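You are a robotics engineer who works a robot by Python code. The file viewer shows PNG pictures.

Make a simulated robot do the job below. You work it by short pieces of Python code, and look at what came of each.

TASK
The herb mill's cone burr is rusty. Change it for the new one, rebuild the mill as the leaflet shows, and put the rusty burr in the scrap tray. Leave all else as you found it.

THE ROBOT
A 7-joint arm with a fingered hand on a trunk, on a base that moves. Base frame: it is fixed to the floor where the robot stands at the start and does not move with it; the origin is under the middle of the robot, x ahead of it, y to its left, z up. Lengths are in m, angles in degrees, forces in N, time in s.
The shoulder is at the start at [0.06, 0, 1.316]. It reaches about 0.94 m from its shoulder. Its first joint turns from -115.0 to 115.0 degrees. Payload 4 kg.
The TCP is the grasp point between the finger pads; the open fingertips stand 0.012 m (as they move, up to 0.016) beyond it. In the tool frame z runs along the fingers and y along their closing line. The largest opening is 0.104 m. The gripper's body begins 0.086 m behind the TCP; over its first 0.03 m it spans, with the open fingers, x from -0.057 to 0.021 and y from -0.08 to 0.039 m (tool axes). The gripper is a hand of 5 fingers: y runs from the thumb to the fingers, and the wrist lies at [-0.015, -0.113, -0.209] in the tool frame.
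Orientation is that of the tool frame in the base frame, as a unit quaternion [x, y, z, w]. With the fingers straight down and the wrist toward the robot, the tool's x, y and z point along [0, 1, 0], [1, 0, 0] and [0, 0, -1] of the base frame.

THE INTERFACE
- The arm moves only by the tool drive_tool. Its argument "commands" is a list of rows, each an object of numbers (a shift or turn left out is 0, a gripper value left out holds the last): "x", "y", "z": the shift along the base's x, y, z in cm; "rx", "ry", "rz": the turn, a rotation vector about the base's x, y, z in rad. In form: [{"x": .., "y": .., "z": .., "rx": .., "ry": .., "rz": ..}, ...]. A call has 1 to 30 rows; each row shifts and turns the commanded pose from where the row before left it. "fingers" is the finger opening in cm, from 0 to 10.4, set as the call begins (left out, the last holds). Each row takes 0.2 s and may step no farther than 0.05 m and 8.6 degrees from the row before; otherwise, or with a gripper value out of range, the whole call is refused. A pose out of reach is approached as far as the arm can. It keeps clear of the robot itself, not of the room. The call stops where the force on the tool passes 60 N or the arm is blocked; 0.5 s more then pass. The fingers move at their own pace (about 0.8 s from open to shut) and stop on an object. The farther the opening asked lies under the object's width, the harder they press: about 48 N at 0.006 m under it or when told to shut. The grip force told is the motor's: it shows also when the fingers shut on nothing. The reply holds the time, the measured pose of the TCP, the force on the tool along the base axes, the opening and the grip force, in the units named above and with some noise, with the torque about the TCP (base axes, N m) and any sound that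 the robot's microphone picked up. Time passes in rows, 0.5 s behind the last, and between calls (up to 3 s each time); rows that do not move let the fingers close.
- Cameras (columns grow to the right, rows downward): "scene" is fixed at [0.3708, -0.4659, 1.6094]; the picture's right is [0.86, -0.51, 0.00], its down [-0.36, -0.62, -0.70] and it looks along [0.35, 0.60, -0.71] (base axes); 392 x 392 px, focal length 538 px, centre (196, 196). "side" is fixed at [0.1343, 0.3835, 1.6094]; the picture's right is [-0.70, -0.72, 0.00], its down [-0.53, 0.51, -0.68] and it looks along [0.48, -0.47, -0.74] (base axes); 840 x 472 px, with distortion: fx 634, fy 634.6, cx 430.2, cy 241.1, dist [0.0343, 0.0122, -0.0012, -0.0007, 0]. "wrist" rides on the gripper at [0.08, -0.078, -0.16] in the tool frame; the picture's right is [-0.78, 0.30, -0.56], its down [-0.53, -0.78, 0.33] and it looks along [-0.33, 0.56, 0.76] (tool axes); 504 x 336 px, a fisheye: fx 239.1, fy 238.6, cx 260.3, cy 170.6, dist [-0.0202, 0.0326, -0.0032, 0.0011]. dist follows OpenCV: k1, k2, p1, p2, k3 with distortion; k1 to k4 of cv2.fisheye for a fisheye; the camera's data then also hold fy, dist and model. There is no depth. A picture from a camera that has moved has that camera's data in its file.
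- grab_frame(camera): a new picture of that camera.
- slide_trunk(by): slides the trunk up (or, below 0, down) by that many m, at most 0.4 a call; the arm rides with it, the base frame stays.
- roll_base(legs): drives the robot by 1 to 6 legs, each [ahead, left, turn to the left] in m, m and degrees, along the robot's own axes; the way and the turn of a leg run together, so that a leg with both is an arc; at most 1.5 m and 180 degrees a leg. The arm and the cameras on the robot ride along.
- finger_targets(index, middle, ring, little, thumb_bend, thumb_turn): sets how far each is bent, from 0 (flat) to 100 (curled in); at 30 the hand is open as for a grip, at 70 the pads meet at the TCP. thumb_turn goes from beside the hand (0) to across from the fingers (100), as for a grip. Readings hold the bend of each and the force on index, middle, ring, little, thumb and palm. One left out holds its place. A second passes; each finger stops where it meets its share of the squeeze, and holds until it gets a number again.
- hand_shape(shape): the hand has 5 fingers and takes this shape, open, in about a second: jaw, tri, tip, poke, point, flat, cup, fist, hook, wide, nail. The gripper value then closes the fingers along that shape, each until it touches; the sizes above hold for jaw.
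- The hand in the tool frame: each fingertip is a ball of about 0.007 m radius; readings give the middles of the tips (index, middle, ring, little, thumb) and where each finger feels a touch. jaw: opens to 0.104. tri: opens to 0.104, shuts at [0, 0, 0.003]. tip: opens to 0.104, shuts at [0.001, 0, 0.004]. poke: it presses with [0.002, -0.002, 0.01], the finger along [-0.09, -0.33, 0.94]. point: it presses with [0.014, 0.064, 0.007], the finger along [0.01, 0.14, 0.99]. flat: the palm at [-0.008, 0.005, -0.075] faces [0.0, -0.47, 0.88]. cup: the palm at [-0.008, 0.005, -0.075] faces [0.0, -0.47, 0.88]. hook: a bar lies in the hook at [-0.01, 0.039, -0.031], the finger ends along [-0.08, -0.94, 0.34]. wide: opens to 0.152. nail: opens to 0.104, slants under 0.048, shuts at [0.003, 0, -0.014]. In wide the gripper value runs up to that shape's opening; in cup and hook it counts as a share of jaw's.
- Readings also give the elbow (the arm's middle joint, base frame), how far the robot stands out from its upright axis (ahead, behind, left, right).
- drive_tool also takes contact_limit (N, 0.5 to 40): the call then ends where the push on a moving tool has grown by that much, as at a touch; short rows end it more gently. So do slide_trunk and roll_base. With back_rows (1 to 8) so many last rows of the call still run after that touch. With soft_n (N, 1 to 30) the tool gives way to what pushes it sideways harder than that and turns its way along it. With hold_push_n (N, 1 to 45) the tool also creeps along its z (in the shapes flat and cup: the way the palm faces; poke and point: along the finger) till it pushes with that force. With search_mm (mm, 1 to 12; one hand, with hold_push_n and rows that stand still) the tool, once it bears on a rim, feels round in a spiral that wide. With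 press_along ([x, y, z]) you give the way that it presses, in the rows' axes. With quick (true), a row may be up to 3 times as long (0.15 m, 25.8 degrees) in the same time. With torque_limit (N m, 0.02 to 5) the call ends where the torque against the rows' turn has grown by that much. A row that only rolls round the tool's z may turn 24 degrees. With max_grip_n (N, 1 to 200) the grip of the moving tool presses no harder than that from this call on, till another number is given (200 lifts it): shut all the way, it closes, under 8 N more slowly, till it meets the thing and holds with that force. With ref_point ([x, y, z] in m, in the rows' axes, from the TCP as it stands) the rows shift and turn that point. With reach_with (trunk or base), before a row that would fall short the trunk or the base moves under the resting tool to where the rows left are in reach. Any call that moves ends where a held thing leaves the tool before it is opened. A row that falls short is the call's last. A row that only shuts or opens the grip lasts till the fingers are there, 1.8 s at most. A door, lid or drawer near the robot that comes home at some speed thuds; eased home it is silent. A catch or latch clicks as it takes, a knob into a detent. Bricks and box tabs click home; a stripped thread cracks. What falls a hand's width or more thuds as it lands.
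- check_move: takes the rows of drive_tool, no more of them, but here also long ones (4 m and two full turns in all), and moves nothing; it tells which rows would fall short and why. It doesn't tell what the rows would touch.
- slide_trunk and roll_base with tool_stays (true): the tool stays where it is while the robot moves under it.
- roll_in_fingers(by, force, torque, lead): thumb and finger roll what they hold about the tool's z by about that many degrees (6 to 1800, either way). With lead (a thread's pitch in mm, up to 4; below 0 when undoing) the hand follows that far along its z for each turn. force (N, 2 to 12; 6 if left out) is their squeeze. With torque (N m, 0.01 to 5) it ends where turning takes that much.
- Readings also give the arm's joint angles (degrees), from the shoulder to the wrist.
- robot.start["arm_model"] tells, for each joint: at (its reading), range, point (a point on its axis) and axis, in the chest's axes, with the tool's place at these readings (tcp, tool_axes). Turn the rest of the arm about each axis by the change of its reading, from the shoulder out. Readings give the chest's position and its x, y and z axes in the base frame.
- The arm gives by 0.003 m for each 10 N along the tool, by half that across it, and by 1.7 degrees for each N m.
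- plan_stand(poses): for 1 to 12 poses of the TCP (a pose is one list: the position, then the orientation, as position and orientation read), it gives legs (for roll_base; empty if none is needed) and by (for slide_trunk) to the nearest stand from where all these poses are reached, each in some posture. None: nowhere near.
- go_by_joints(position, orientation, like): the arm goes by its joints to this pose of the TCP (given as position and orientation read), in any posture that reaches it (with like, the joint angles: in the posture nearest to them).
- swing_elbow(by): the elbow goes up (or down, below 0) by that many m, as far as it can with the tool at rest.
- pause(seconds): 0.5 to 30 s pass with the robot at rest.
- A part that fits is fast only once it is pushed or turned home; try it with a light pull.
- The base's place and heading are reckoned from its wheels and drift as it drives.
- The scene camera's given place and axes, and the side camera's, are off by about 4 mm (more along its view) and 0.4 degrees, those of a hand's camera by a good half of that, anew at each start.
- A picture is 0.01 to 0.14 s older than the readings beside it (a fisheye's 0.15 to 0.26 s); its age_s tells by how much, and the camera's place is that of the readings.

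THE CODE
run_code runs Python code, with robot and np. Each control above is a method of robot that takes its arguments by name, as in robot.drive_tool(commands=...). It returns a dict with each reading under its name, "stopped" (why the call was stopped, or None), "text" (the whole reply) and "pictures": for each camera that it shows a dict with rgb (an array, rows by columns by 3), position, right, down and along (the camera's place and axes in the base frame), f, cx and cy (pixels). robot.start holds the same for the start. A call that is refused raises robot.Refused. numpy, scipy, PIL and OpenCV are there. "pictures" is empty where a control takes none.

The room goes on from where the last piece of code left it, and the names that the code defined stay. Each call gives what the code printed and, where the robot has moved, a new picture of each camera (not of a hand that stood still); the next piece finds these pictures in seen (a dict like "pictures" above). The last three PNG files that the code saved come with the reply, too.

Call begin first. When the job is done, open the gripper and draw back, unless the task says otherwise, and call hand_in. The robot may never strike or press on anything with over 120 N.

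Request:
begin()

```text
The code runs in /workdir/runs/start0.
clock: 0.0
position: [0.3507, -0.2975, 1.0232]
orientation: [0.708, 0.706, -0.001, -0.001]
force: [-0.9, -0.2, 0.8]
torque: [0.02, -0.02, 0.01]
finger_gap: 0.1036
grasp_force: 0.0
shape: jaw
bend: [30.0, 30.0, 30.0, 30.0, 30.0, 97.0]
finger forces: [0.0, 0.1, 0.0, 0.1, 0.0, 0.0]
fingertips: [[0.0059, 0.058, 0.0032], [-0.0108, 0.0588, 0.0047], [-0.0279, 0.0592, 0.0], [-0.0431, 0.0567, -0.0194], [-0.0009, -0.0597, 0.0017]]
joint angles: [94.9, 52.8, 37.9, 117.7, 58.6, 7.5, -130.7]
elbow: [0.0336, -0.2774, 1.5266]
trunk travel left (down, up): [-0.896, 0.094]
robot x, y, heading: [-0.0007, -0.0011, 0.2]
stands out: [0.427, 0.276, 0.276, 0.369]
chest position: [0.015, -0.0005, 1.3165]
chest axes: [[0.9999, 0.0, -0.011], [0.0, 1.0, 0.0009], [0.011, -0.0009, 0.9999]]
at 0 s; pictures: scene, wrist, side
```

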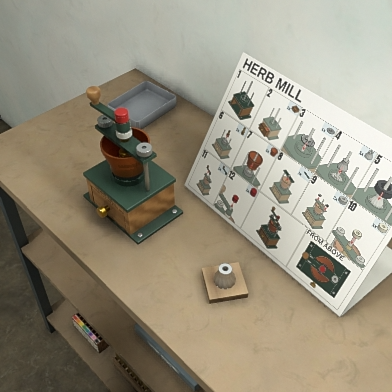

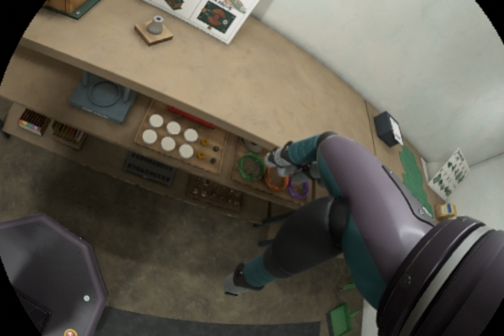

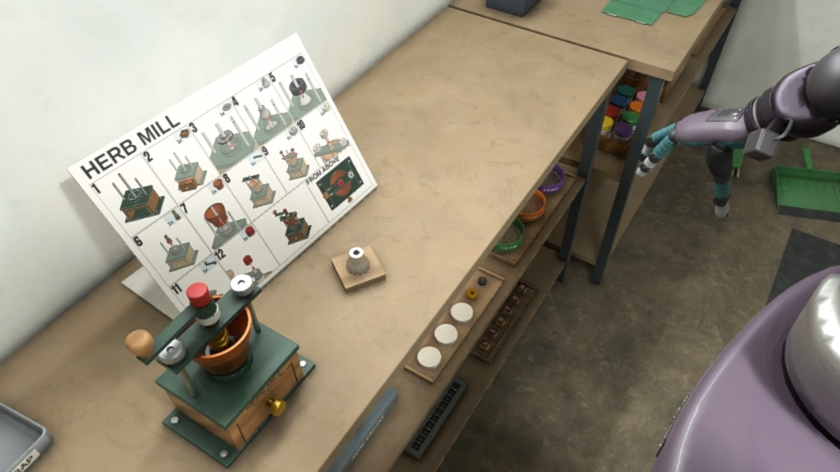

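```python
from PIL import Image
import cv2, json
S=robot.start
print(S.keys())
for k,p in S['pictures'].items():
    print(k,{a:b for a,b in p.items() if a!='rgb'})
print(S['arm_model'])
def save(img,name,box=None,sc=3):
    im=Image.fromarray(np.asarray(img))
    if box: im=im.crop(box)
    im=im.resize((int(im.width*sc),int(im.height*sc)),Image.BICUBIC)
    im.save(name)
save(S['pictures']['side']['rgb'],'a.png',(60,20,400,330),4)
save(S['pictures']['scene']['rgb'],'b.png',(180,40,392,330),4)
save(S['pictures']['side']['rgb'],'c.png',(100,250,340,472),4)
```

```text
dict_keys(['stopped', 'text', 'clock', 'position', 'orientation', 'force', 'torque', 'finger_gap', 'grasp_force', 'shape', 'bend', 'finger forces', 'fingertips', 'joint angles', 'elbow', 'trunk travel left (down, up)', 'robot x, y, heading', 'stands out', 'chest position', 'chest axes', 'pictures', 'arm_model'])
scene {'position': array([ 0.3708, -0.4659,  1.6094]), 'right': array([ 0.8631, -0.5051,  0.    ]), 'down': array([-0.3611, -0.617 , -0.6993]), 'along': array([ 0.3532,  0.6035, -0.7149]), 'f': 538.5, 'cx': 196.0, 'cy': 196.0, 'age_s': 0.105}
wrist {'position': array([ 0.2738, -0.2168,  1.1838]), 'right': array([ 0.2949, -0.7768,  0.5564]), 'down': array([-0.778 , -0.5332, -0.3322]), 'along': array([ 0.5548, -0.3349, -0.7616]), 'f': 239.1, 'cx': 260.3, 'cy': 170.6, 'fy': 238.6, 'dist': array([-0.0202,  0.0326, -0.0032,  0.0011]), 'model': 'fisheye', 'age_s': 0.187}
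side {'position': array([0.1343, 0.3835, 1.6094]), 'right': array([-0.6974, -0.7167,  0.    ]), 'down': array([-0.5277,  0.5135, -0.6766]), 'along': array([ 0.4849, -0.4719, -0.7363]), 'f': 634.0, 'cx': 430.2, 'cy': 241.1, 'fy': 634.6, 'dist': array([ 0.0343,  0.0122, -0.0012, -0.0007,  0.    ]), 'model': 'radial', 'age_s': 0.098}
{'at': [94.95, 52.81, 37.9, 117.67, 58.57, 7.48, -130.69], 'range': [[-112.0, 112.0], [-18.0, 155.0], [-147.0, 147.0], [2.0, 152.0], [-164.0, 164.0], [-115.0, 115.0], [-172.0, 172.0]], 'point': [[0.0467, 0.0011, -0.1008], [0.0456, 0.0011, -0.0008], [0.0376, -0.0821, 0.0626], [0.0192, -0.2765, 0.2107], [0.0804, -0.2876, 0.1176], [0.2105, -0.3114, -0.0803], [0.2538, -0.3115, -0.1353]], 'axis': [[0.011, -0.0009, -0.9999], [0.9962, -0.0863, 0.011], [-0.0754, -0.7932, 0.6043], [0.8128, 0.3022, 0.498], [0.5466, -0.0998, -0.8314], [0.5959, -0.6513, 0.4699], [0.6185, -0.0011, -0.7858]], 'slides': [False, False, False, False, False, False, False], 'tcp': [0.3283, -0.2967, -0.2871], 'tool_axes': [[-0.0001, 1.0, -0.0015], [0.9998, 0.0002, 0.0211], [0.0211, -0.0015, -0.9998]]}
at 0 s; pictures: a.png, b.png, c.png
```

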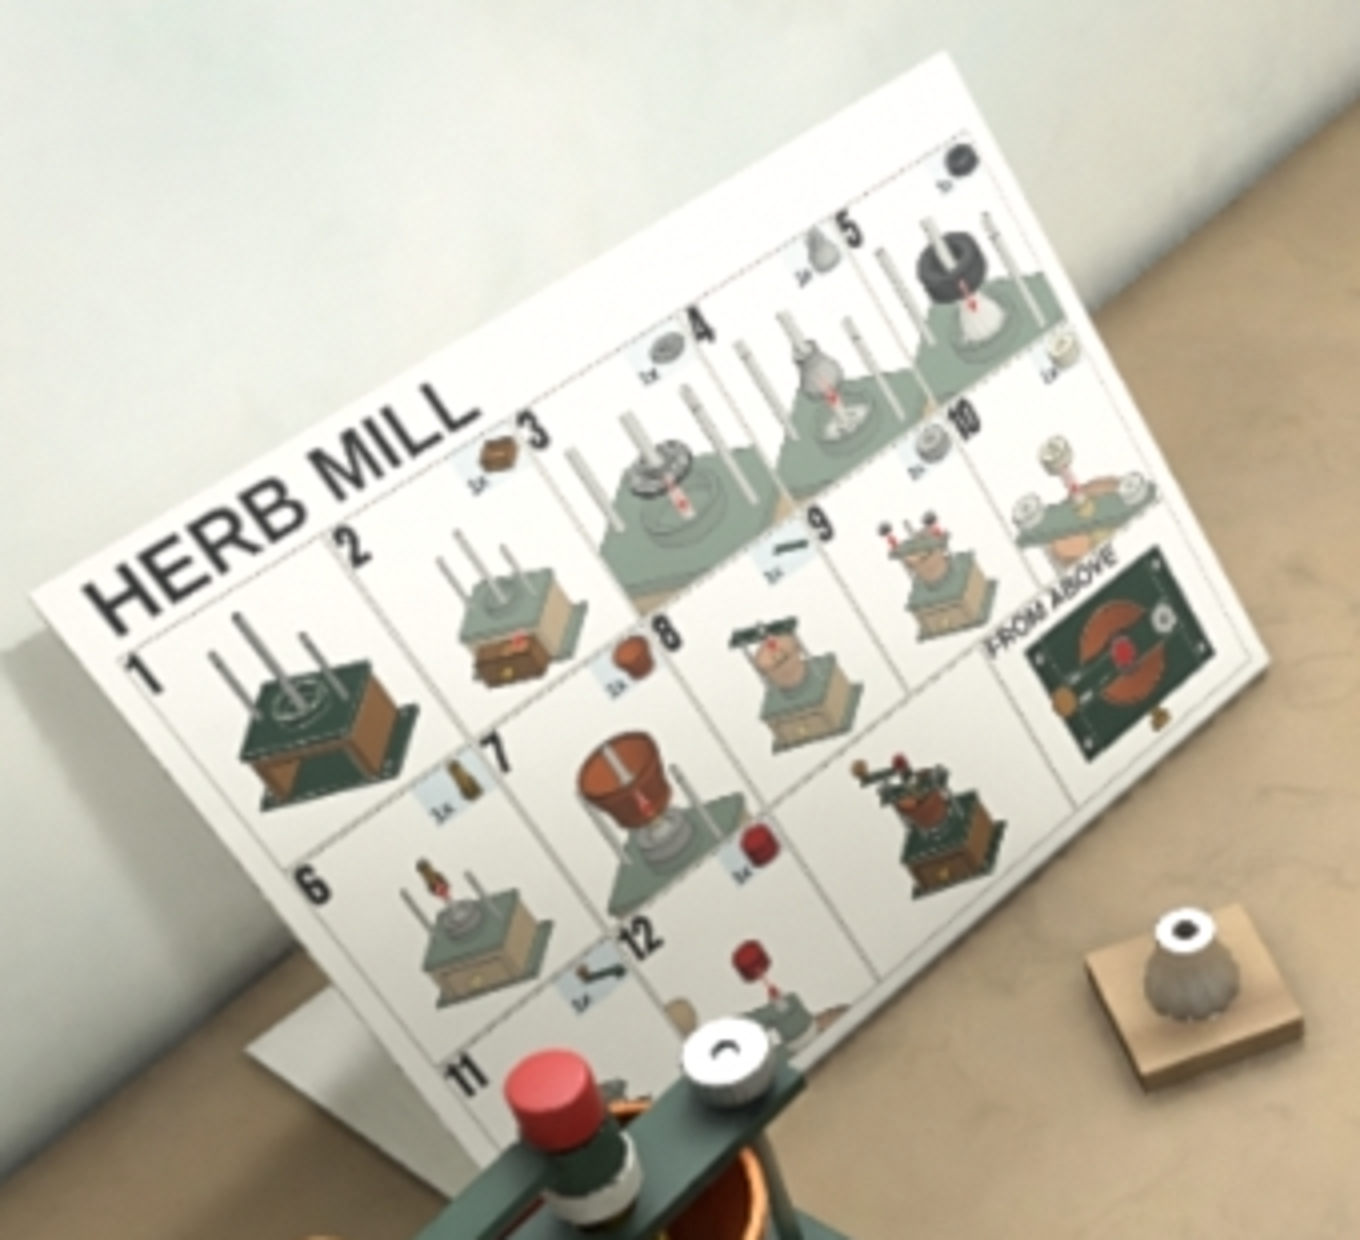

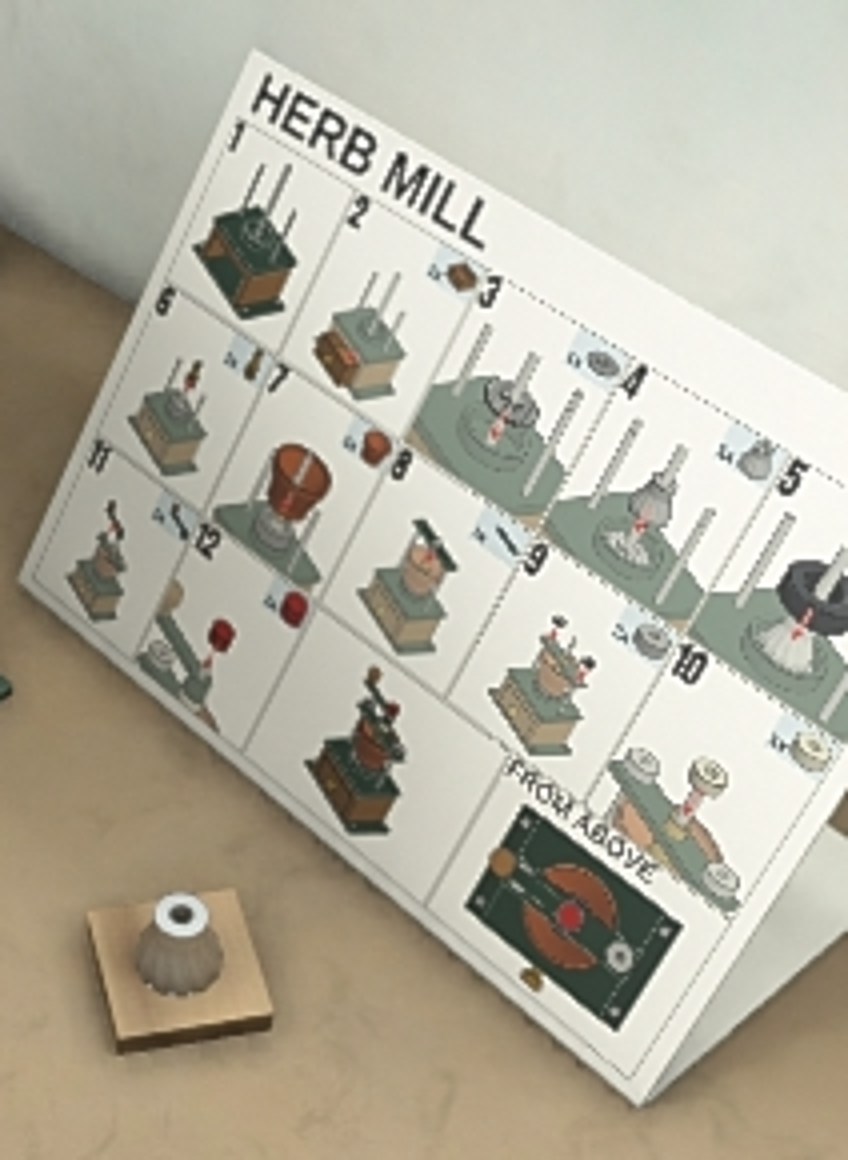

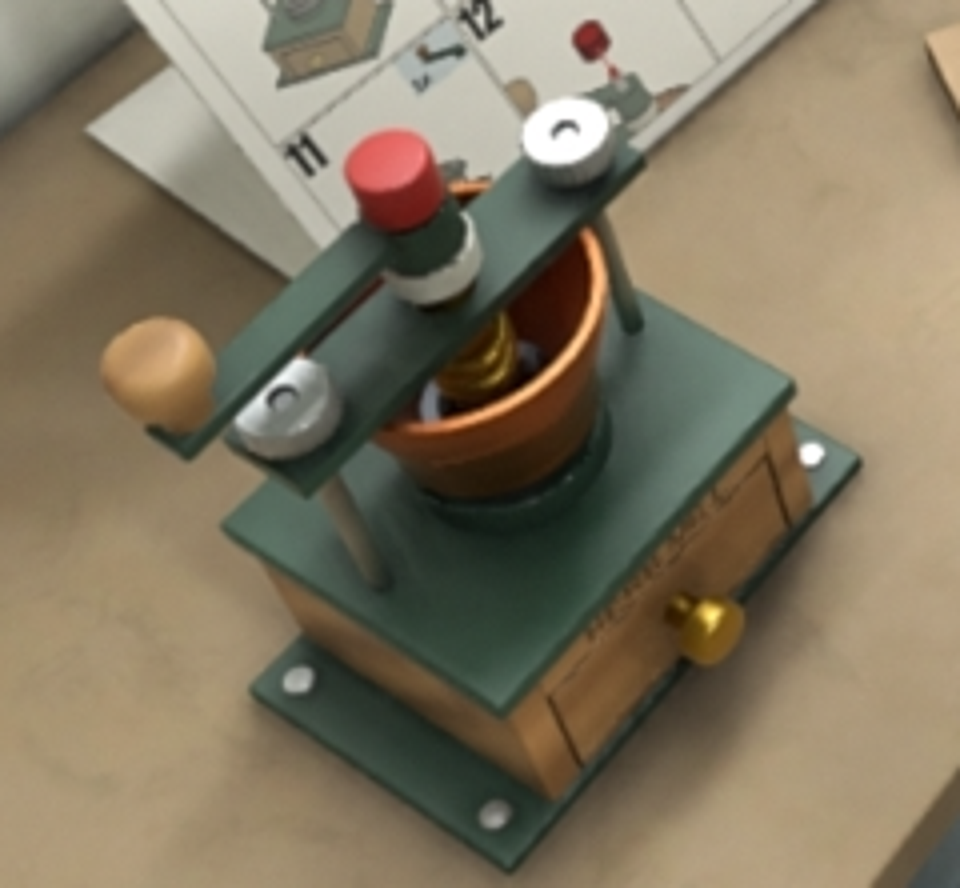

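```python
from scipy.spatial.transform import Rotation as Rot
np.set_printoptions(precision=4,suppress=True)
def camR(p): return np.array([p['right'],p['down'],p['along']])
def ray(p,uv):
    u,v=uv; K=np.array([[p['f'],0,p['cx']],[0,p.get('fy',p['f']),p['cy']],[0,0,1.]])
    pt=np.array([[[u,v]]],float)
    m=p.get('model')
    if m=='fisheye':
        x=(u-p['cx'])/p['f']; y=(v-p['cy'])/p['fy']; td=np.hypot(x,y); k=p['dist']; t=td
        for _ in range(20):
            f=t*(1+k[0]*t**2+k[1]*t**4+k[2]*t**6+k[3]*t**8)-td
            df=1+3*k[0]*t**2+5*k[1]*t**4+7*k[2]*t**6+9*k[3]*t**8
            t-=f/df
        d=np.array([np.sin(t)*x/max(td,1e-9),np.sin(t)*y/max(td,1e-9),np.cos(t)])
    elif m=='radial':
        q=cv2.undistortPoints(pt,K,np.array(p['dist']))[0,0]; d=np.array([q[0],q[1],1])
    else: d=np.array([(u-p['cx'])/p['f'],(v-p['cy'])/p['f'],1])
    d=camR(p).T@d
    return np.array(p['position']),d/np.linalg.norm(d)
def proj(p,X):
    X=np.atleast_2d(np.array(X,float)); c=(X-p['position'])@camR(p).T
    m=p.get('model')
    if m=='fisheye':
        r=np.hypot(c[:,0],c[:,1]); t=np.arctan2(r,c[:,2]); k=p['dist']
        td=t*(1+k[0]*t**2+k[1]*t**4+k[2]*t**6+k[3]*t**8)
        x=c[:,0]/np.maximum(r,1e-9)*td; y=c[:,1]/np.maximum(r,1e-9)*td
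    else:
        x=c[:,0]/c[:,2]; y=c[:,1]/c[:,2]
        if m=='radial':
            k1,k2,p1,p2,k3=p['dist']; r2=x*x+y*y; s=1+k1*r2+k2*r2**2+k3*r2**3
            x,y=x*s+2*p1*x*y+p2*(r2+2*x*x), y*s+p1*(r2+2*y*y)+2*p2*x*y
    return np.stack([x*p['f']+p['cx'],y*p.get('fy',p['f'])+p['cy']],1)
def tri(*obs):
    A=np.zeros((3,3));b=np.zeros(3);rs=[]
    for p,uv in obs:
        o,d=ray(p,uv);M=np.eye(3)-np.outer(d,d);A+=M;b+=M@o;rs.append((o,M))
    X=np.linalg.solve(A,b)
    return X,[round(float(np.linalg.norm(M@(X-o))),4) for o,M in rs]
def onz(p,uv,z):
    o,d=ray(p,uv); return o+d*(z-o[2])/d[2]
def avg(cam,n=4):
    ps=[robot.grab_frame(camera=cam)['pictures'][cam] for _ in range(n)]
    p=dict(ps[-1]); p['rgb']=np.mean([q['rgb'].astype(float) for q in ps],0).round().astype(np.uint8); return p
from PIL import ImageDraw
def crop(p,name,box,sc=6,grid=10,pts=None,gam=1.0):
    img=p['rgb'] if isinstance(p,dict) else p
    if gam!=1: img=(255*(img/255.)**gam).astype(np.uint8)
    box=[int(b) for b in box]
    im=Image.fromarray(img).crop(box); im=im.resize((im.width*sc,im.height*sc),Image.BICUBIC)
    d=ImageDraw.Draw(im)
    if grid:
        for u in range((box[0]//grid+1)*grid,box[2],grid):
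            x=(u-box[0]+.5)*sc; d.line([x,0,x,8],fill=(255,255,0)); d.text((x+2,8),str(u),fill=(255,255,0))
        for v in range((box[1]//grid+1)*grid,box[3],grid):
            y=(v-box[1]+.5)*sc; d.line([0,y,8,y],fill=(255,255,0)); d.text((10,y-5),str(v),fill=(255,255,0))
    if pts is not None:
        for u,v in pts:
            x=(u-box[0]+.5)*sc;y=(v-box[1]+.5)*sc; d.ellipse([x-1.5,y-1.5,x+1.5,y+1.5],fill=(0,255,255))
    im.save(name)
sc0=avg('scene',6); sd0=avg('side',6)
crop(sc0,'a.png',(70,70,200,255),7)
crop(sd0,'b.png',(110,260,330,472),5)
```

```text
at 0 s; pictures: a.png, b.png
```

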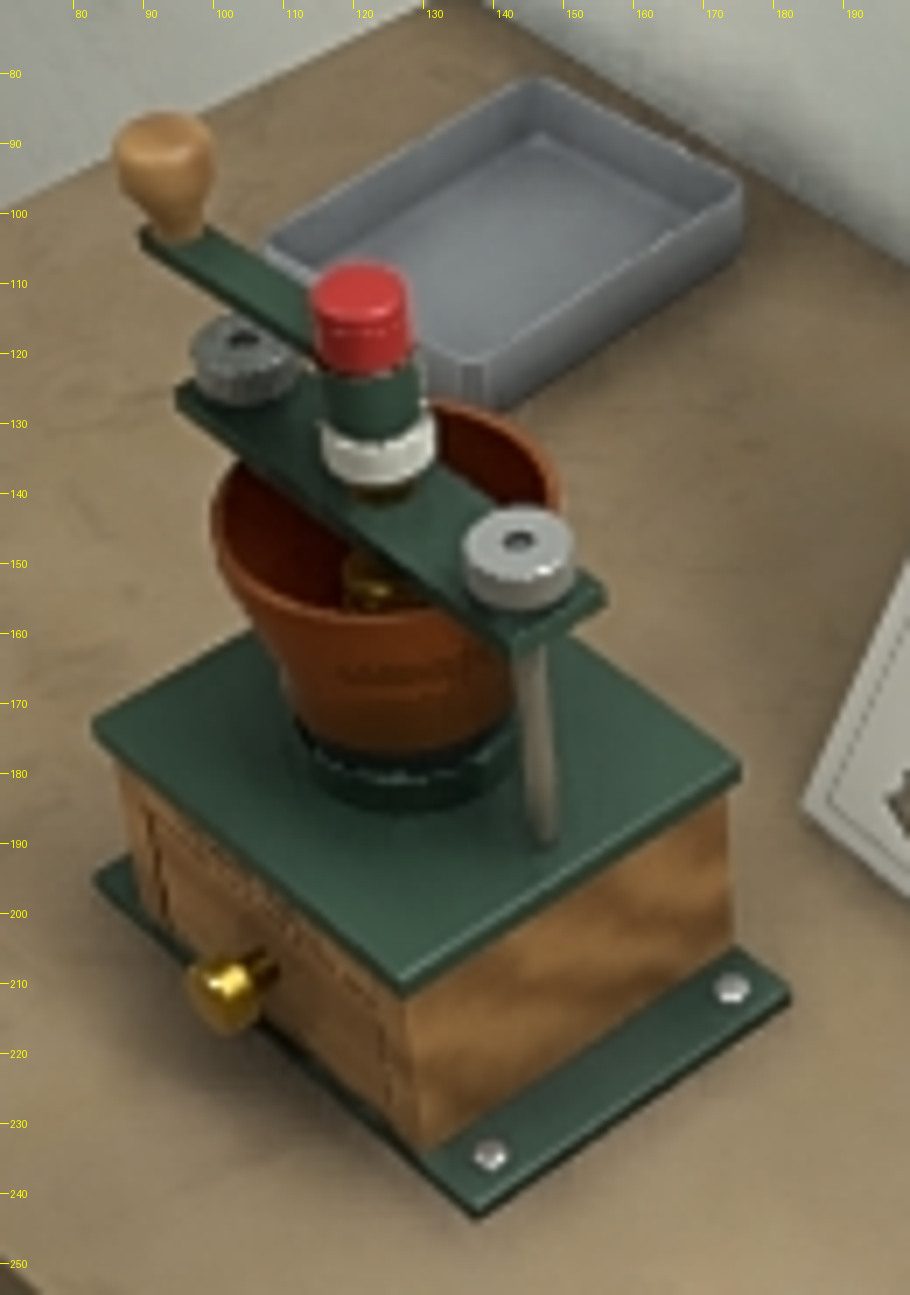

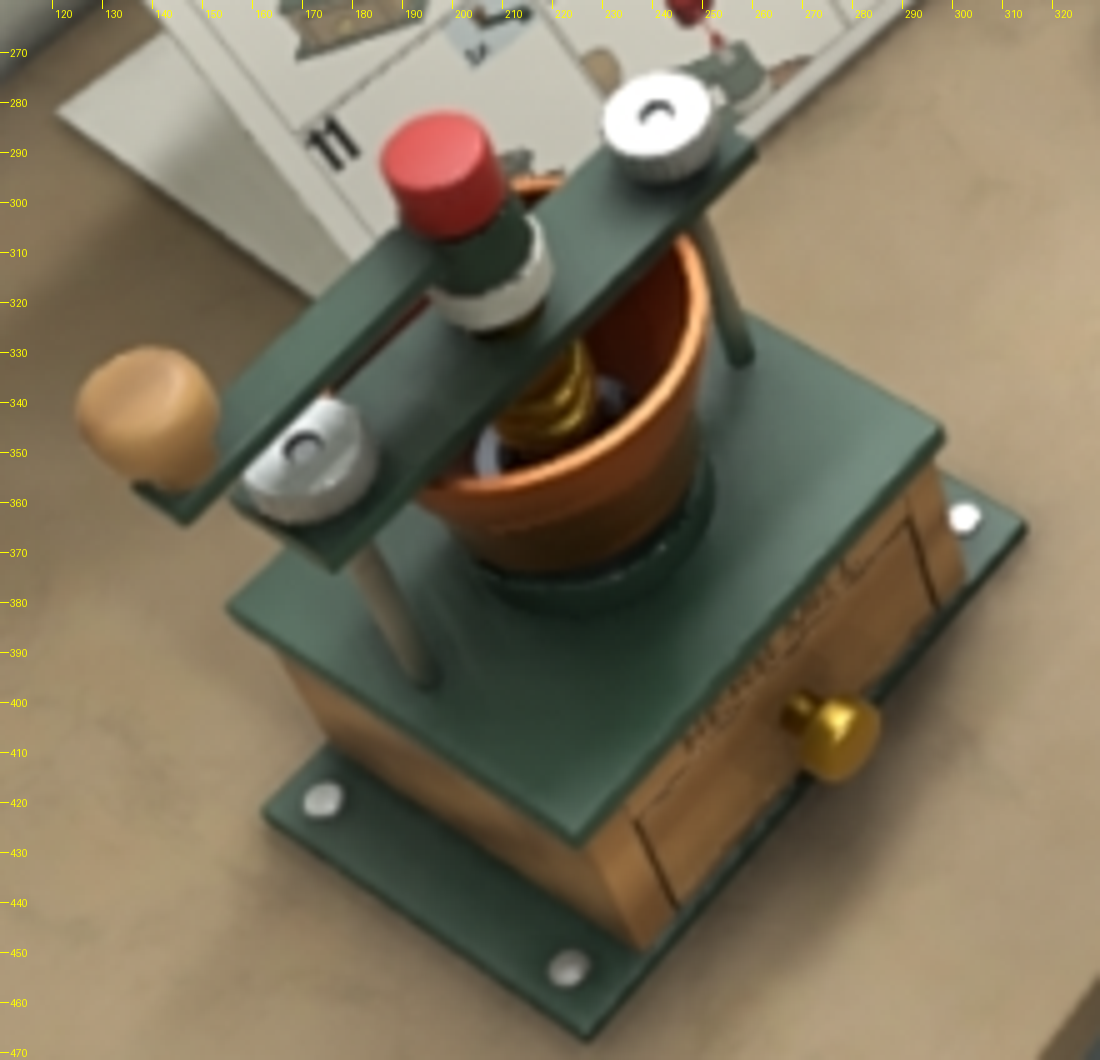

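```python
def A(x,y): return (70+x/7-.5,70+y/7-.5)
def B(x,y): return (110+x/5-.5,260+y/5-.5)
P={'cap top':(A(360,290),B(436,153)),
'nutR top':(A(519,541),B(657,113)),
'nutL top':(A(241,341),B(303,448)),
'knob top':(A(163,138),B(143,388)),
'top FR':(A(402,980),B(941,428)),
'top FL':(A(94,724),B(577,836)),
'screw FR':(A(490,1153),B(963,517)),
'base FR':(A(477,1210),B(1025,524)),
'base FL':(A(95,880),B(587,1032)),
'postR base':(A(543,842),B(739,355)),
'drawer knob':(A(220,998),B(843,745)),
'bridge FL':(A(176,390),B(330,556)),
'bridge FR':(A(512,637),B(755,143)),
}
for k,(a,b) in P.items(): print(k,*tri((sc0,a),(sd0,b)))
print('burr',*tri((sc0,(180+182/4-.5,40+914/4-.5)),(sd0,(60+1185/4-.5,20+930/4-.5))))
print('block',*tri((sc0,(180+116/4-.5,40+1040/4-.5)),(sd0,(60+1302/4-.5,20+1015/4-.5))))
print('block',*tri((sc0,(180+272/4-.5,40+1015/4-.5)),(sd0,(60+1240/4-.5,20+905/4-.5))))
print('leaf BR',*tri((sc0,(180+641/4-.5,40+1105/4-.5)),(sd0,(60+1270/4-.5,20+660/4-.5))))
print('leaf TL',*tri((sc0,(180+252/4-.5,40+48/4-.5)),(sd0,(60+30/4-.5,20+595/4-.5))))
```

```text
cap top [0.6428 0.2607 1.0388] [0.0016, 0.0016]
nutR top [0.6562 0.2051 0.9925] [0.001, 0.001]
nutL top [0.6287 0.3161 0.9923] [0.0012, 0.0012]
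knob top [0.6234 0.3382 1.0452] [0.0013, 0.0013]
top FR [0.6009 0.1795 0.8846] [0.0009, 0.0009]
top FL [0.5678 0.3122 0.8843] [0.0015, 0.0015]
screw FR [0.6175 0.1726 0.8123] [0.0004, 0.0004]
base FR [0.6065 0.1599 0.8072] [0.0009, 0.0009]
base FL [0.5641 0.3315 0.8075] [0.0008, 0.0008]
postR base [0.656  0.2053 0.8868] [0.0, 0.0]
drawer knob [0.5699 0.2432 0.8349] [0.001, 0.001]
bridge FL [0.6111 0.3244 0.9768] [0.0016, 0.0016]
bridge FR [0.6443 0.1886 0.9775] [0.0018, 0.0018]
burr [ 0.7011 -0.0016  0.8493] [0.0001, 0.0001]
block [ 0.656  -0.0231  0.8158] [0.0012, 0.0012]
block [ 0.722  -0.0456  0.8132] [0.0005, 0.0005]
leaf BR [ 0.8354 -0.16    0.8064] [0.0002, 0.0002]
leaf TL [0.9099 0.2805 1.0656] [0.0014, 0.0014]
at 0 s; pictures: none, as the robot has not moved
```

```python
last=robot.start
def upd(r):
    global last
    last=r; return r
def pos(): return np.array(last['position'])
def ori(): return Rot.from_quat(last['orientation'])
R0=Rot.from_matrix(np.array([[0,1,0],[1,0,0],[0,0,-1.]]).T)
def Rz(a): return Rot.from_euler('z',a,degrees=True)
def Ry(a): return Rot.from_euler('y',a,degrees=True)
def Rx(a): return Rot.from_euler('x',a,degrees=True)
def brief(r,extra=''):
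    e=(Rot.from_quat(r['orientation'])*R0.inv()).as_euler('ZYX',degrees=True)
    print(f"t{r['clock']} p{r['position']} ypr{np.round(e,1)} F{r['force']} T{r['torque']} gap {r['finger_gap']} g{r['grasp_force']} ff{r['finger forces']}",'STOP:'+str(r['stopped']) if r['stopped'] else '',extra)
    for l in r['text'].split('\n'):
        if any(w in l.lower() for w in ['sound','heard','click','thud','short','slid','crack']): print('   >>',l)
def rows_for(dp,rv,step=0.04,rstep=7.5):
    n=max(1,int(np.ceil(np.linalg.norm(dp)/step-1e-9)),int(np.ceil(np.degrees(np.linalg.norm(rv))/rstep-1e-9)))
    return [dict(x=float(dp[0]*100/n),y=float(dp[1]*100/n),z=float(dp[2]*100/n),rx=float(rv[0]/n),ry=float(rv[1]/n),rz=float(rv[2]/n)) for _ in range(n)]
def drive(rows,quiet=False,**kw):
    for i in range(0,len(rows),30):
        r=upd(robot.drive_tool(commands=rows[i:i+30],**kw))
        if r['stopped']: break
    if not quiet or r['stopped']: brief(r)
    return r
def goto(p=None,R=None,step=0.04,rstep=7.5,**kw):
    dp=np.zeros(3) if p is None else np.array(p,float)-pos()
    rv=np.zeros(3) if R is None else (R*ori().inv()).as_rotvec()
    return drive(rows_for(dp,rv,step,rstep),**kw)
def rel(x=0,y=0,z=0,rv=(0,0,0),step=0.04,rstep=7.5,**kw):
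    return drive(rows_for(np.array([x,y,z],float),np.radians(rv),step,rstep),**kw)
def chk(p,R):
    dp=np.array(p,float)-pos(); rv=(R*ori().inv()).as_rotvec()
    r=robot.check_move(commands=[dict(x=dp[0]*100,y=dp[1]*100,z=dp[2]*100,rx=rv[0],ry=rv[1],rz=rv[2])]); print(r['text'])
rel(z=0.08)
chk([0.66,-0.1,1.0],R0)
r=goto([0.55,-0.15,1.08],R0)
print(r['text'])
```

```text
t1.9 p[0.3471, -0.296, 1.1035] ypr[-0.2  0.2 -0. ] F[0.5, 0.0, 0.1] T[0.02, -0.01, -0.02] gap 0.1036 g0.0 ff[0.1, 0.0, 0.0, 0.0, 0.2, 0.0]  
every row is in reach
fingertips at the last pose, as now bent (base frame): [[0.72, -0.095, 0.997], [0.721, -0.112, 0.996], [0.722, -0.129, 1.0], [0.72, -0.144, 1.019], [0.603, -0.101, 0.997]]
t4.3 p[0.554, -0.1503, 1.08] ypr[0.  0.2 0.1] F[0.0, 0.0, 0.4] T[0.01, 0.0, 0.02] gap 0.1037 g0.0 ff[0.0, 0.0, 0.1, 0.1, 0.0, 0.0]  
clock: 4.3
position: [0.554, -0.1503, 1.08]
orientation: [0.707, 0.707, -0.001, -0.002]
force: [0.0, 0.0, 0.4]
torque: [0.01, 0.0, 0.02]
finger_gap: 0.1037
grasp_force: 0.0
shape: jaw
bend: [30.0, 30.0, 30.0, 30.0, 30.0, 97.0]
finger forces: [0.0, 0.0, 0.1, 0.1, 0.0, 0.0]
fingertips: [[0.0059, 0.058, 0.0032], [-0.0108, 0.0588, 0.0047], [-0.0279, 0.0592, 0.0], [-0.0431, 0.0567, -0.0194], [-0.0009, -0.0597, 0.0017]]
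joint angles: [52.6, 44.3, 35.5, 110.0, 67.4, -5.0, -101.6]
elbow: [0.2077, -0.1957, 1.5657]
joints allow a turn about the tool's z of: [360.0, -180.0]
trunk travel left (down, up): [-0.895, 0.095]
robot x, y, heading: [-0.0007, -0.0011, 0.2]
stands out: [0.63, 0.276, 0.276, 0.276]
chest position: [0.0146, -0.0004, 1.3161]
chest axes: [[0.9999, 0.0, -0.012], [0.0, 1.0, 0.0003], [0.012, -0.0003, 0.9999]]
at 4 s; pictures: scene, wrist, side
```

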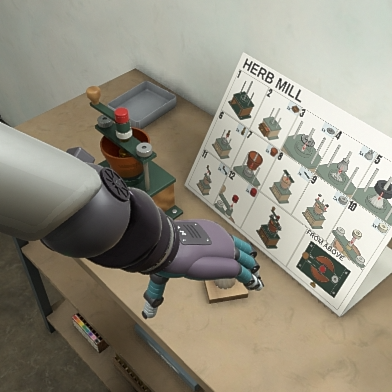

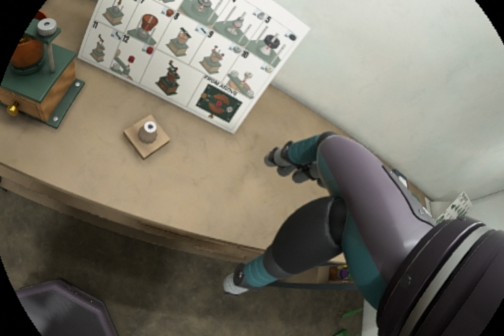

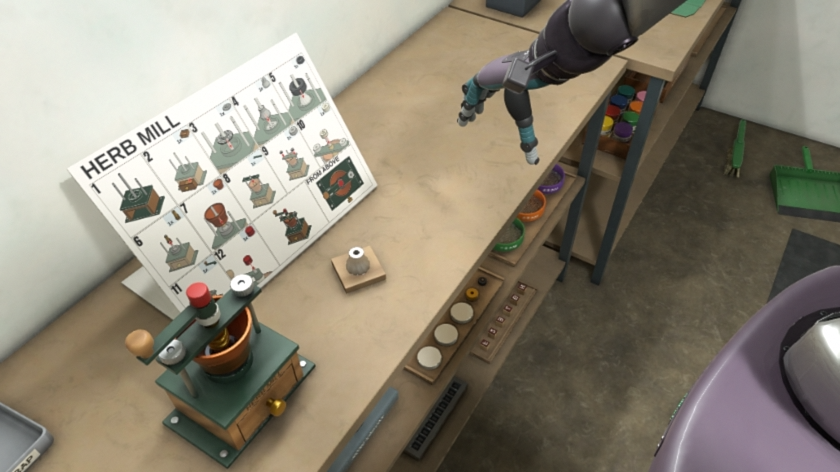

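```python
BL=onz(sc0,A(803,810),0.806); TR=onz(sd0,(60+945/4,20+50/4),1.066); BR=np.array([0.8354,-0.16,0.8064]); TL=np.array([0.9099,0.2805,1.0656])
print(BL,TR)
def rectify(p,O,ex,ey,w,h,res):
    us,vs=np.meshgrid(np.arange(int(w/res))*res,np.arange(int(h/res))*res)
    X=O+us.reshape(-1,1)*ex+vs.reshape(-1,1)*ey
    q=proj(p,X).astype(np.float32).reshape(us.shape+(2,))
    return cv2.remap(p['rgb'],q[...,0],q[...,1],cv2.INTER_CUBIC)
ex=(TR-TL);W=np.linalg.norm(ex);ex/=W; ey=BL-TL;H=np.linalg.norm(ey);ey/=H
print(W,H,ex@ey)
r=goto([0.72,-0.08,0.96],Ry(-20)*R0)
w=avg('wrist',4)
Image.fromarray(rectify(w,TL,ex,ey,W,H,0.0003)).save('a.png')
```

```text
[0.7623 0.2527 0.806 ] [ 0.9813 -0.1322  1.066 ]
0.4187931899264579 0.29992117367359555 0.006580290755987052
t7.0 p[0.7222, -0.0825, 0.9599] ypr[  0.3 -20.5  -0.3] F[0.1, 0.0, -0.3] T[-0.02, -0.04, -0.02] gap 0.1037 g0.0 ff[0.0, 0.0, 0.1, 0.0, 0.1, 0.0]
at 7 s; pictures: scene, wrist, side, a.png
```

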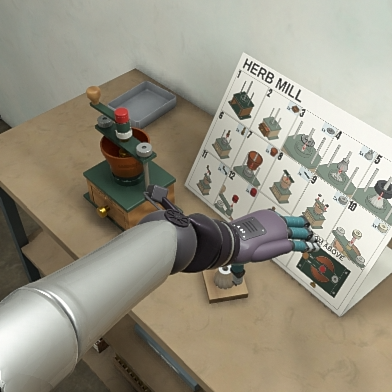

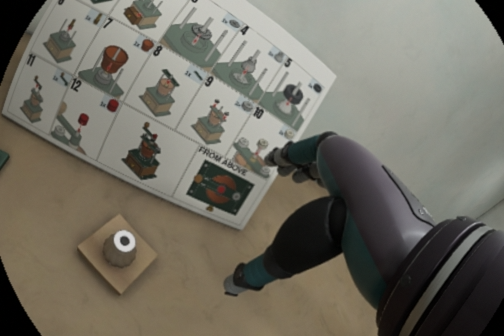

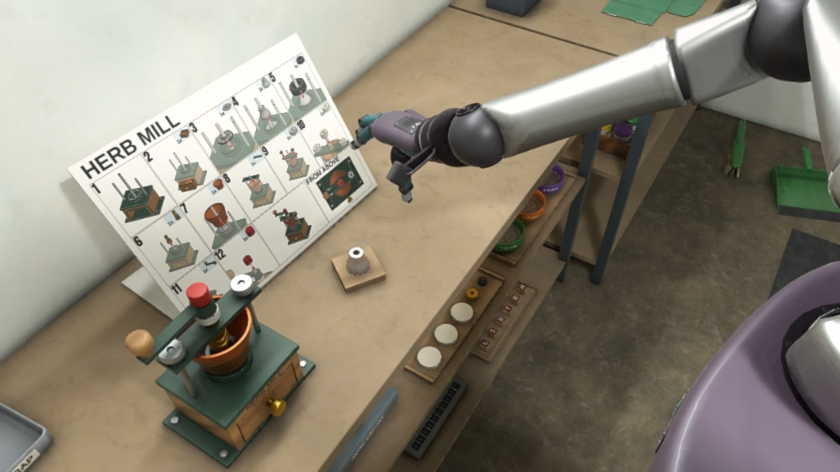

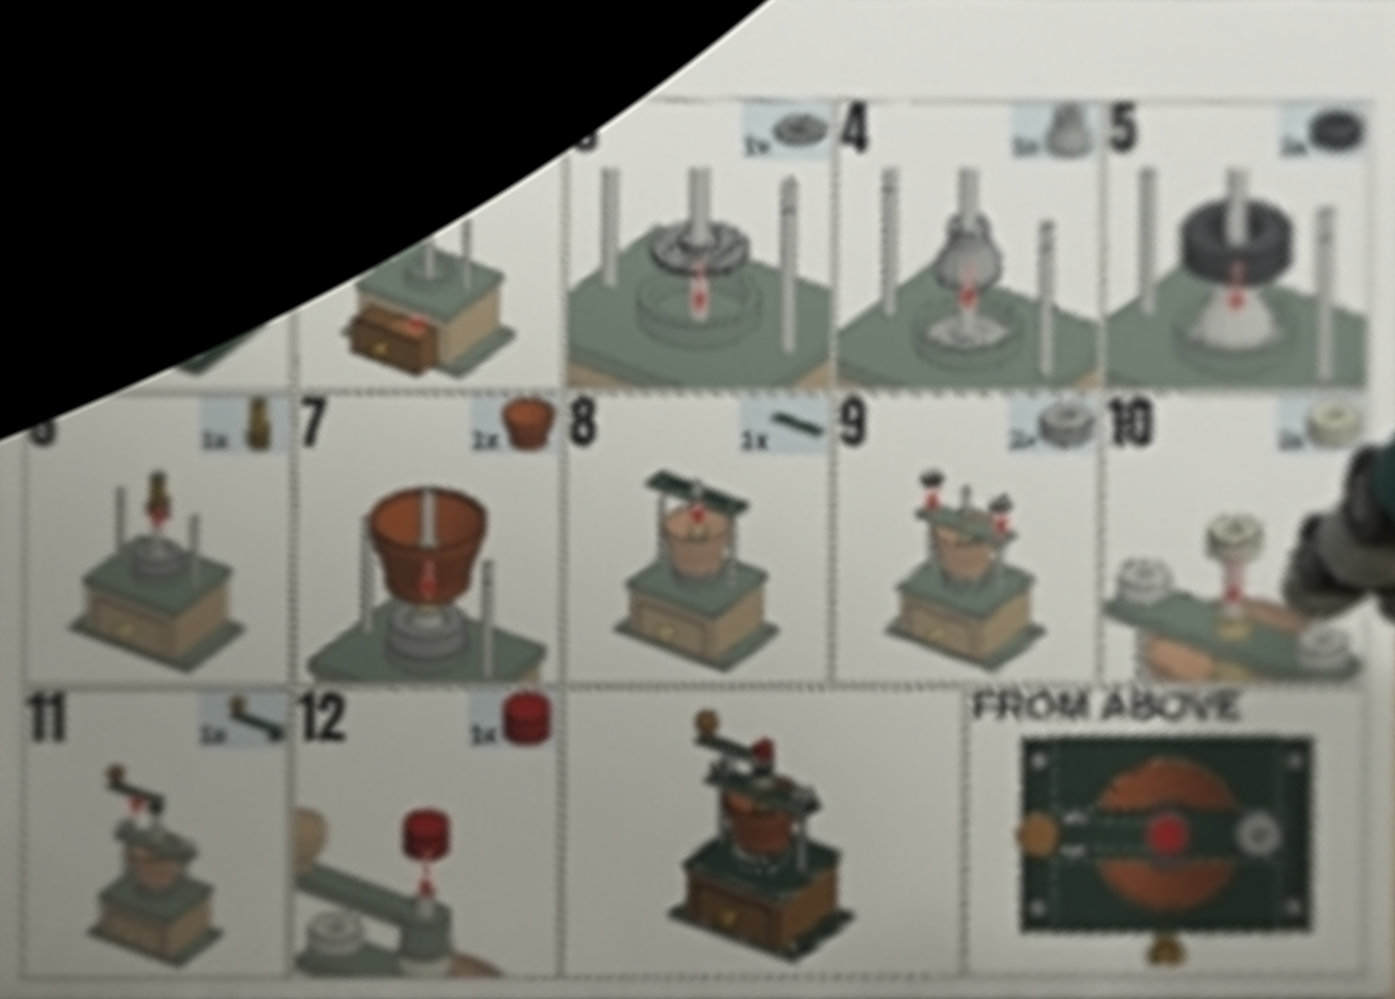

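```python
r=goto([0.55,0.0,1.12],R0)
for sh in ['tri','tip','nail','jaw']:
    r=upd(robot.hand_shape(shape=sh)); print(sh,r['bend'],r['fingertips'])
    for f in [6,4,2]:
        r=drive([{}]*3,fingers=f,quiet=True); print('  ',f,r['finger_gap'],r['bend'],r['fingertips'])
        if f==4:
            crop(r['pictures']['side'],f'{sh}_s.png',(200,50,520,320),3)
            crop(r['pictures']['scene'],f'{sh}_c.png',(0,100,260,392),3)
            crop(r['pictures']['wrist'],f'{sh}_w.png',(180,80,420,320),3)
def join(names,out):
    ims=[Image.open(n) for n in names]; W=sum(i.width for i in ims);H=max(i.height for i in ims)
    o=Image.new('RGB',(W,H));x=0
    for i in ims:o.paste(i,(x,0));x+=i.width
    o.save(out)
for sh in ['tri','tip','jaw']: join([f'{sh}_s.png',f'{sh}_c.png',f'{sh}_w.png'],f'{sh}.png')
```

```text
t9.1 p[0.5438, 0.0025, 1.1198] ypr[ 0.  -0.2  0. ] F[-0.3, 0.8, 0.2] T[0.03, -0.01, 0.01] gap 0.1037 g0.1 ff[0.1, 0.0, 0.0, 0.1, 0.0, 0.1]  
tri [31.0, 30.0, 93.0, 92.0, 30.0, 97.0] [[0.0075, 0.058, 0.0026], [-0.0084, 0.0586, 0.004], [-0.0247, -0.0067, -0.0516], [-0.0369, -0.0091, -0.0549], [-0.0009, -0.0597, 0.0017]]
   6 0.0586 [47.0, 47.0, 95.0, 96.0, 49.0, 100.0] [[0.0079, 0.0373, 0.0034], [-0.0089, 0.037, 0.0039], [-0.0255, -0.0063, -0.0558], [-0.0368, -0.008, -0.0603], [-0.0009, -0.0379, 0.0029]]
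   4 0.0378 [54.0, 55.0, 95.0, 96.0, 56.0, 100.0] [[0.0091, 0.0265, 0.0048], [-0.0088, 0.0274, 0.0045], [-0.0255, -0.0063, -0.0558], [-0.0361, -0.0076, -0.0619], [0.0, -0.0275, 0.0032]]
Traceback (most recent call last):
  File "code6", line 8, in <module>
    crop(r['pictures']['side'],f'{sh}_s.png',(200,50,520,320),3)
         ~~~~~~~~~~~~~^^^^^^^^
KeyError: 'side'
at 13 s; pictures: scene, wrist, side
```

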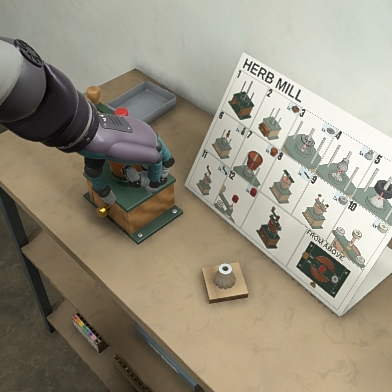

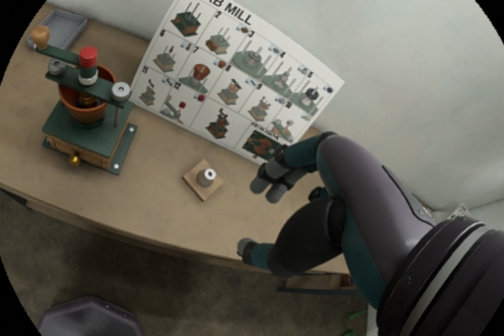

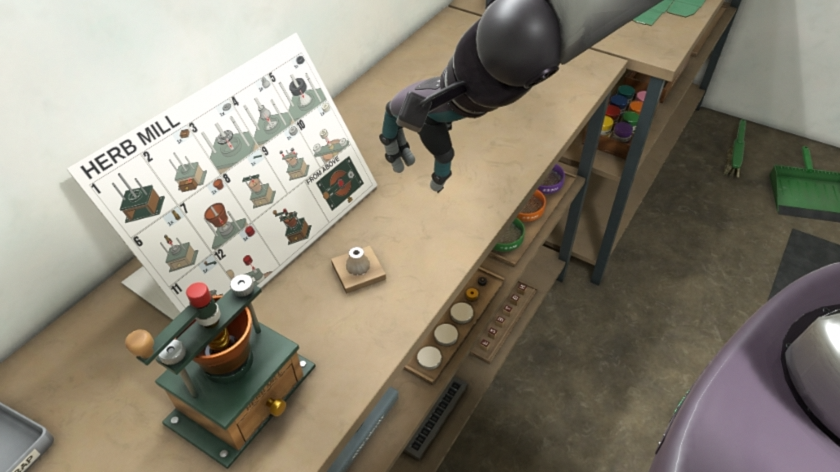

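```python
def join(names,out):
    ims=[Image.open(n) for n in names]; W=sum(i.width for i in ims);H=max(i.height for i in ims)
    o=Image.new('RGB',(W,H));x=0
    for i in ims:o.paste(i,(x,0));x+=i.width
    o.save(out)
def G(c): return robot.grab_frame(camera=c)['pictures'][c]
Rv=Rz(30)*Rx(45)*R0
chk([0.5,0.12,1.2],Rv)
r=goto([0.5,0.12,1.2],Rv); print(r['joint angles'])
def plane_view(p,name,sc=4):
    R=ori().as_matrix(); O=pos()+R@np.array([0,-0.13,-0.2])
    im=Image.fromarray(rectify(p,O,R[:,1],R[:,2],0.22,0.23,0.001/sc)); d=ImageDraw.Draw(im)
    for y in range(-120,90,20):
        for z in range(-200,30,20):
            u,v=(y+130)*sc,(z+200)*sc; d.ellipse([u-1.5,v-1.5,u+1.5,v+1.5],fill=(255,255,0) if y and z else (255,0,0))
    im.save(name)
hp={}
for sh in ['tri','tip','jaw']:
    r=upd(robot.hand_shape(shape=sh))
    for f in [6,3]:
        r=drive([{}]*3,fingers=f,quiet=True); print(sh,f,r['finger_gap'],r['bend'],r['fingertips'])
        hp[sh,f]=(G('side'),G('scene'),G('wrist'),pos(),ori())
        plane_view(hp[sh,f][0],f'{sh}{f}.png',3)
for sh in ['tri','tip','jaw']: join([f'{sh}6.png',f'{sh}3.png'],f'{sh}.png')
```

```text
every row is in reach
fingertips at the last pose, as now bent (base frame): [[0.521, 0.142, 1.202], [0.528, 0.13, 1.19], [0.525, 0.067, 1.221], [0.531, 0.056, 1.218], [0.478, 0.107, 1.198]]
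t15.7 p[0.5033, 0.1215, 1.2003] ypr[30.2  0.2 45.1] F[0.4, 0.5, 0.4] T[-0.03, 0.02, -0.01] gap 0.038 g0.0 ff[0.0, 0.0, 0.0, 0.0, 0.1, 0.0]  
[63.5, 89.4, 93.3, 107.0, 125.7, -46.4, -164.4]
tri 6 0.0594 [47.0, 47.0, 95.0, 96.0, 47.0, 100.0] [[0.0091, 0.0367, 0.0043], [-0.0084, 0.0367, 0.0037], [-0.0255, -0.0063, -0.0558], [-0.0371, -0.0079, -0.0628], [0.0002, -0.0383, 0.0029]]
tri 3 0.0294 [58.0, 59.0, 95.0, 96.0, 58.0, 100.0] [[0.0089, 0.0217, 0.0035], [-0.0092, 0.0225, 0.0052], [-0.0255, -0.0063, -0.0558], [-0.0361, -0.0087, -0.0614], [-0.0008, -0.023, 0.002]]
tip 6 0.0579 [47.0, 93.0, 95.0, 96.0, 48.0, 100.0] [[0.0001, 0.0367, 0.0035], [-0.0098, -0.004, -0.0466], [-0.0255, -0.0063, -0.0558], [-0.0375, -0.0078, -0.061], [-0.001, -0.0381, 0.003]]
tip 3 0.028 [58.0, 93.0, 95.0, 96.0, 59.0, 100.0] [[-0.0004, 0.021, 0.0042], [-0.0098, -0.004, -0.0466], [-0.0255, -0.0063, -0.0558], [-0.0363, -0.0075, -0.0612], [-0.0009, -0.0229, 0.0031]]
jaw 6 0.0607 [47.0, 47.0, 46.0, 47.0, 47.0, 100.0] [[0.0056, 0.0377, 0.0039], [-0.0114, 0.0368, 0.0043], [-0.0271, 0.0381, 0.0], [-0.0414, 0.037, -0.0113], [0.001, -0.0384, 0.0031]]
jaw 3 0.0277 [59.0, 59.0, 58.0, 58.0, 59.0, 100.0] [[0.0058, 0.0207, 0.0038], [-0.0116, 0.0217, 0.0037], [-0.0272, 0.0218, 0.0011], [-0.0428, 0.0256, -0.0122], [-0.0003, -0.0208, 0.0027]]
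at 28 s; pictures: scene, wrist, side, tri.png, tip.png, jaw.png
```

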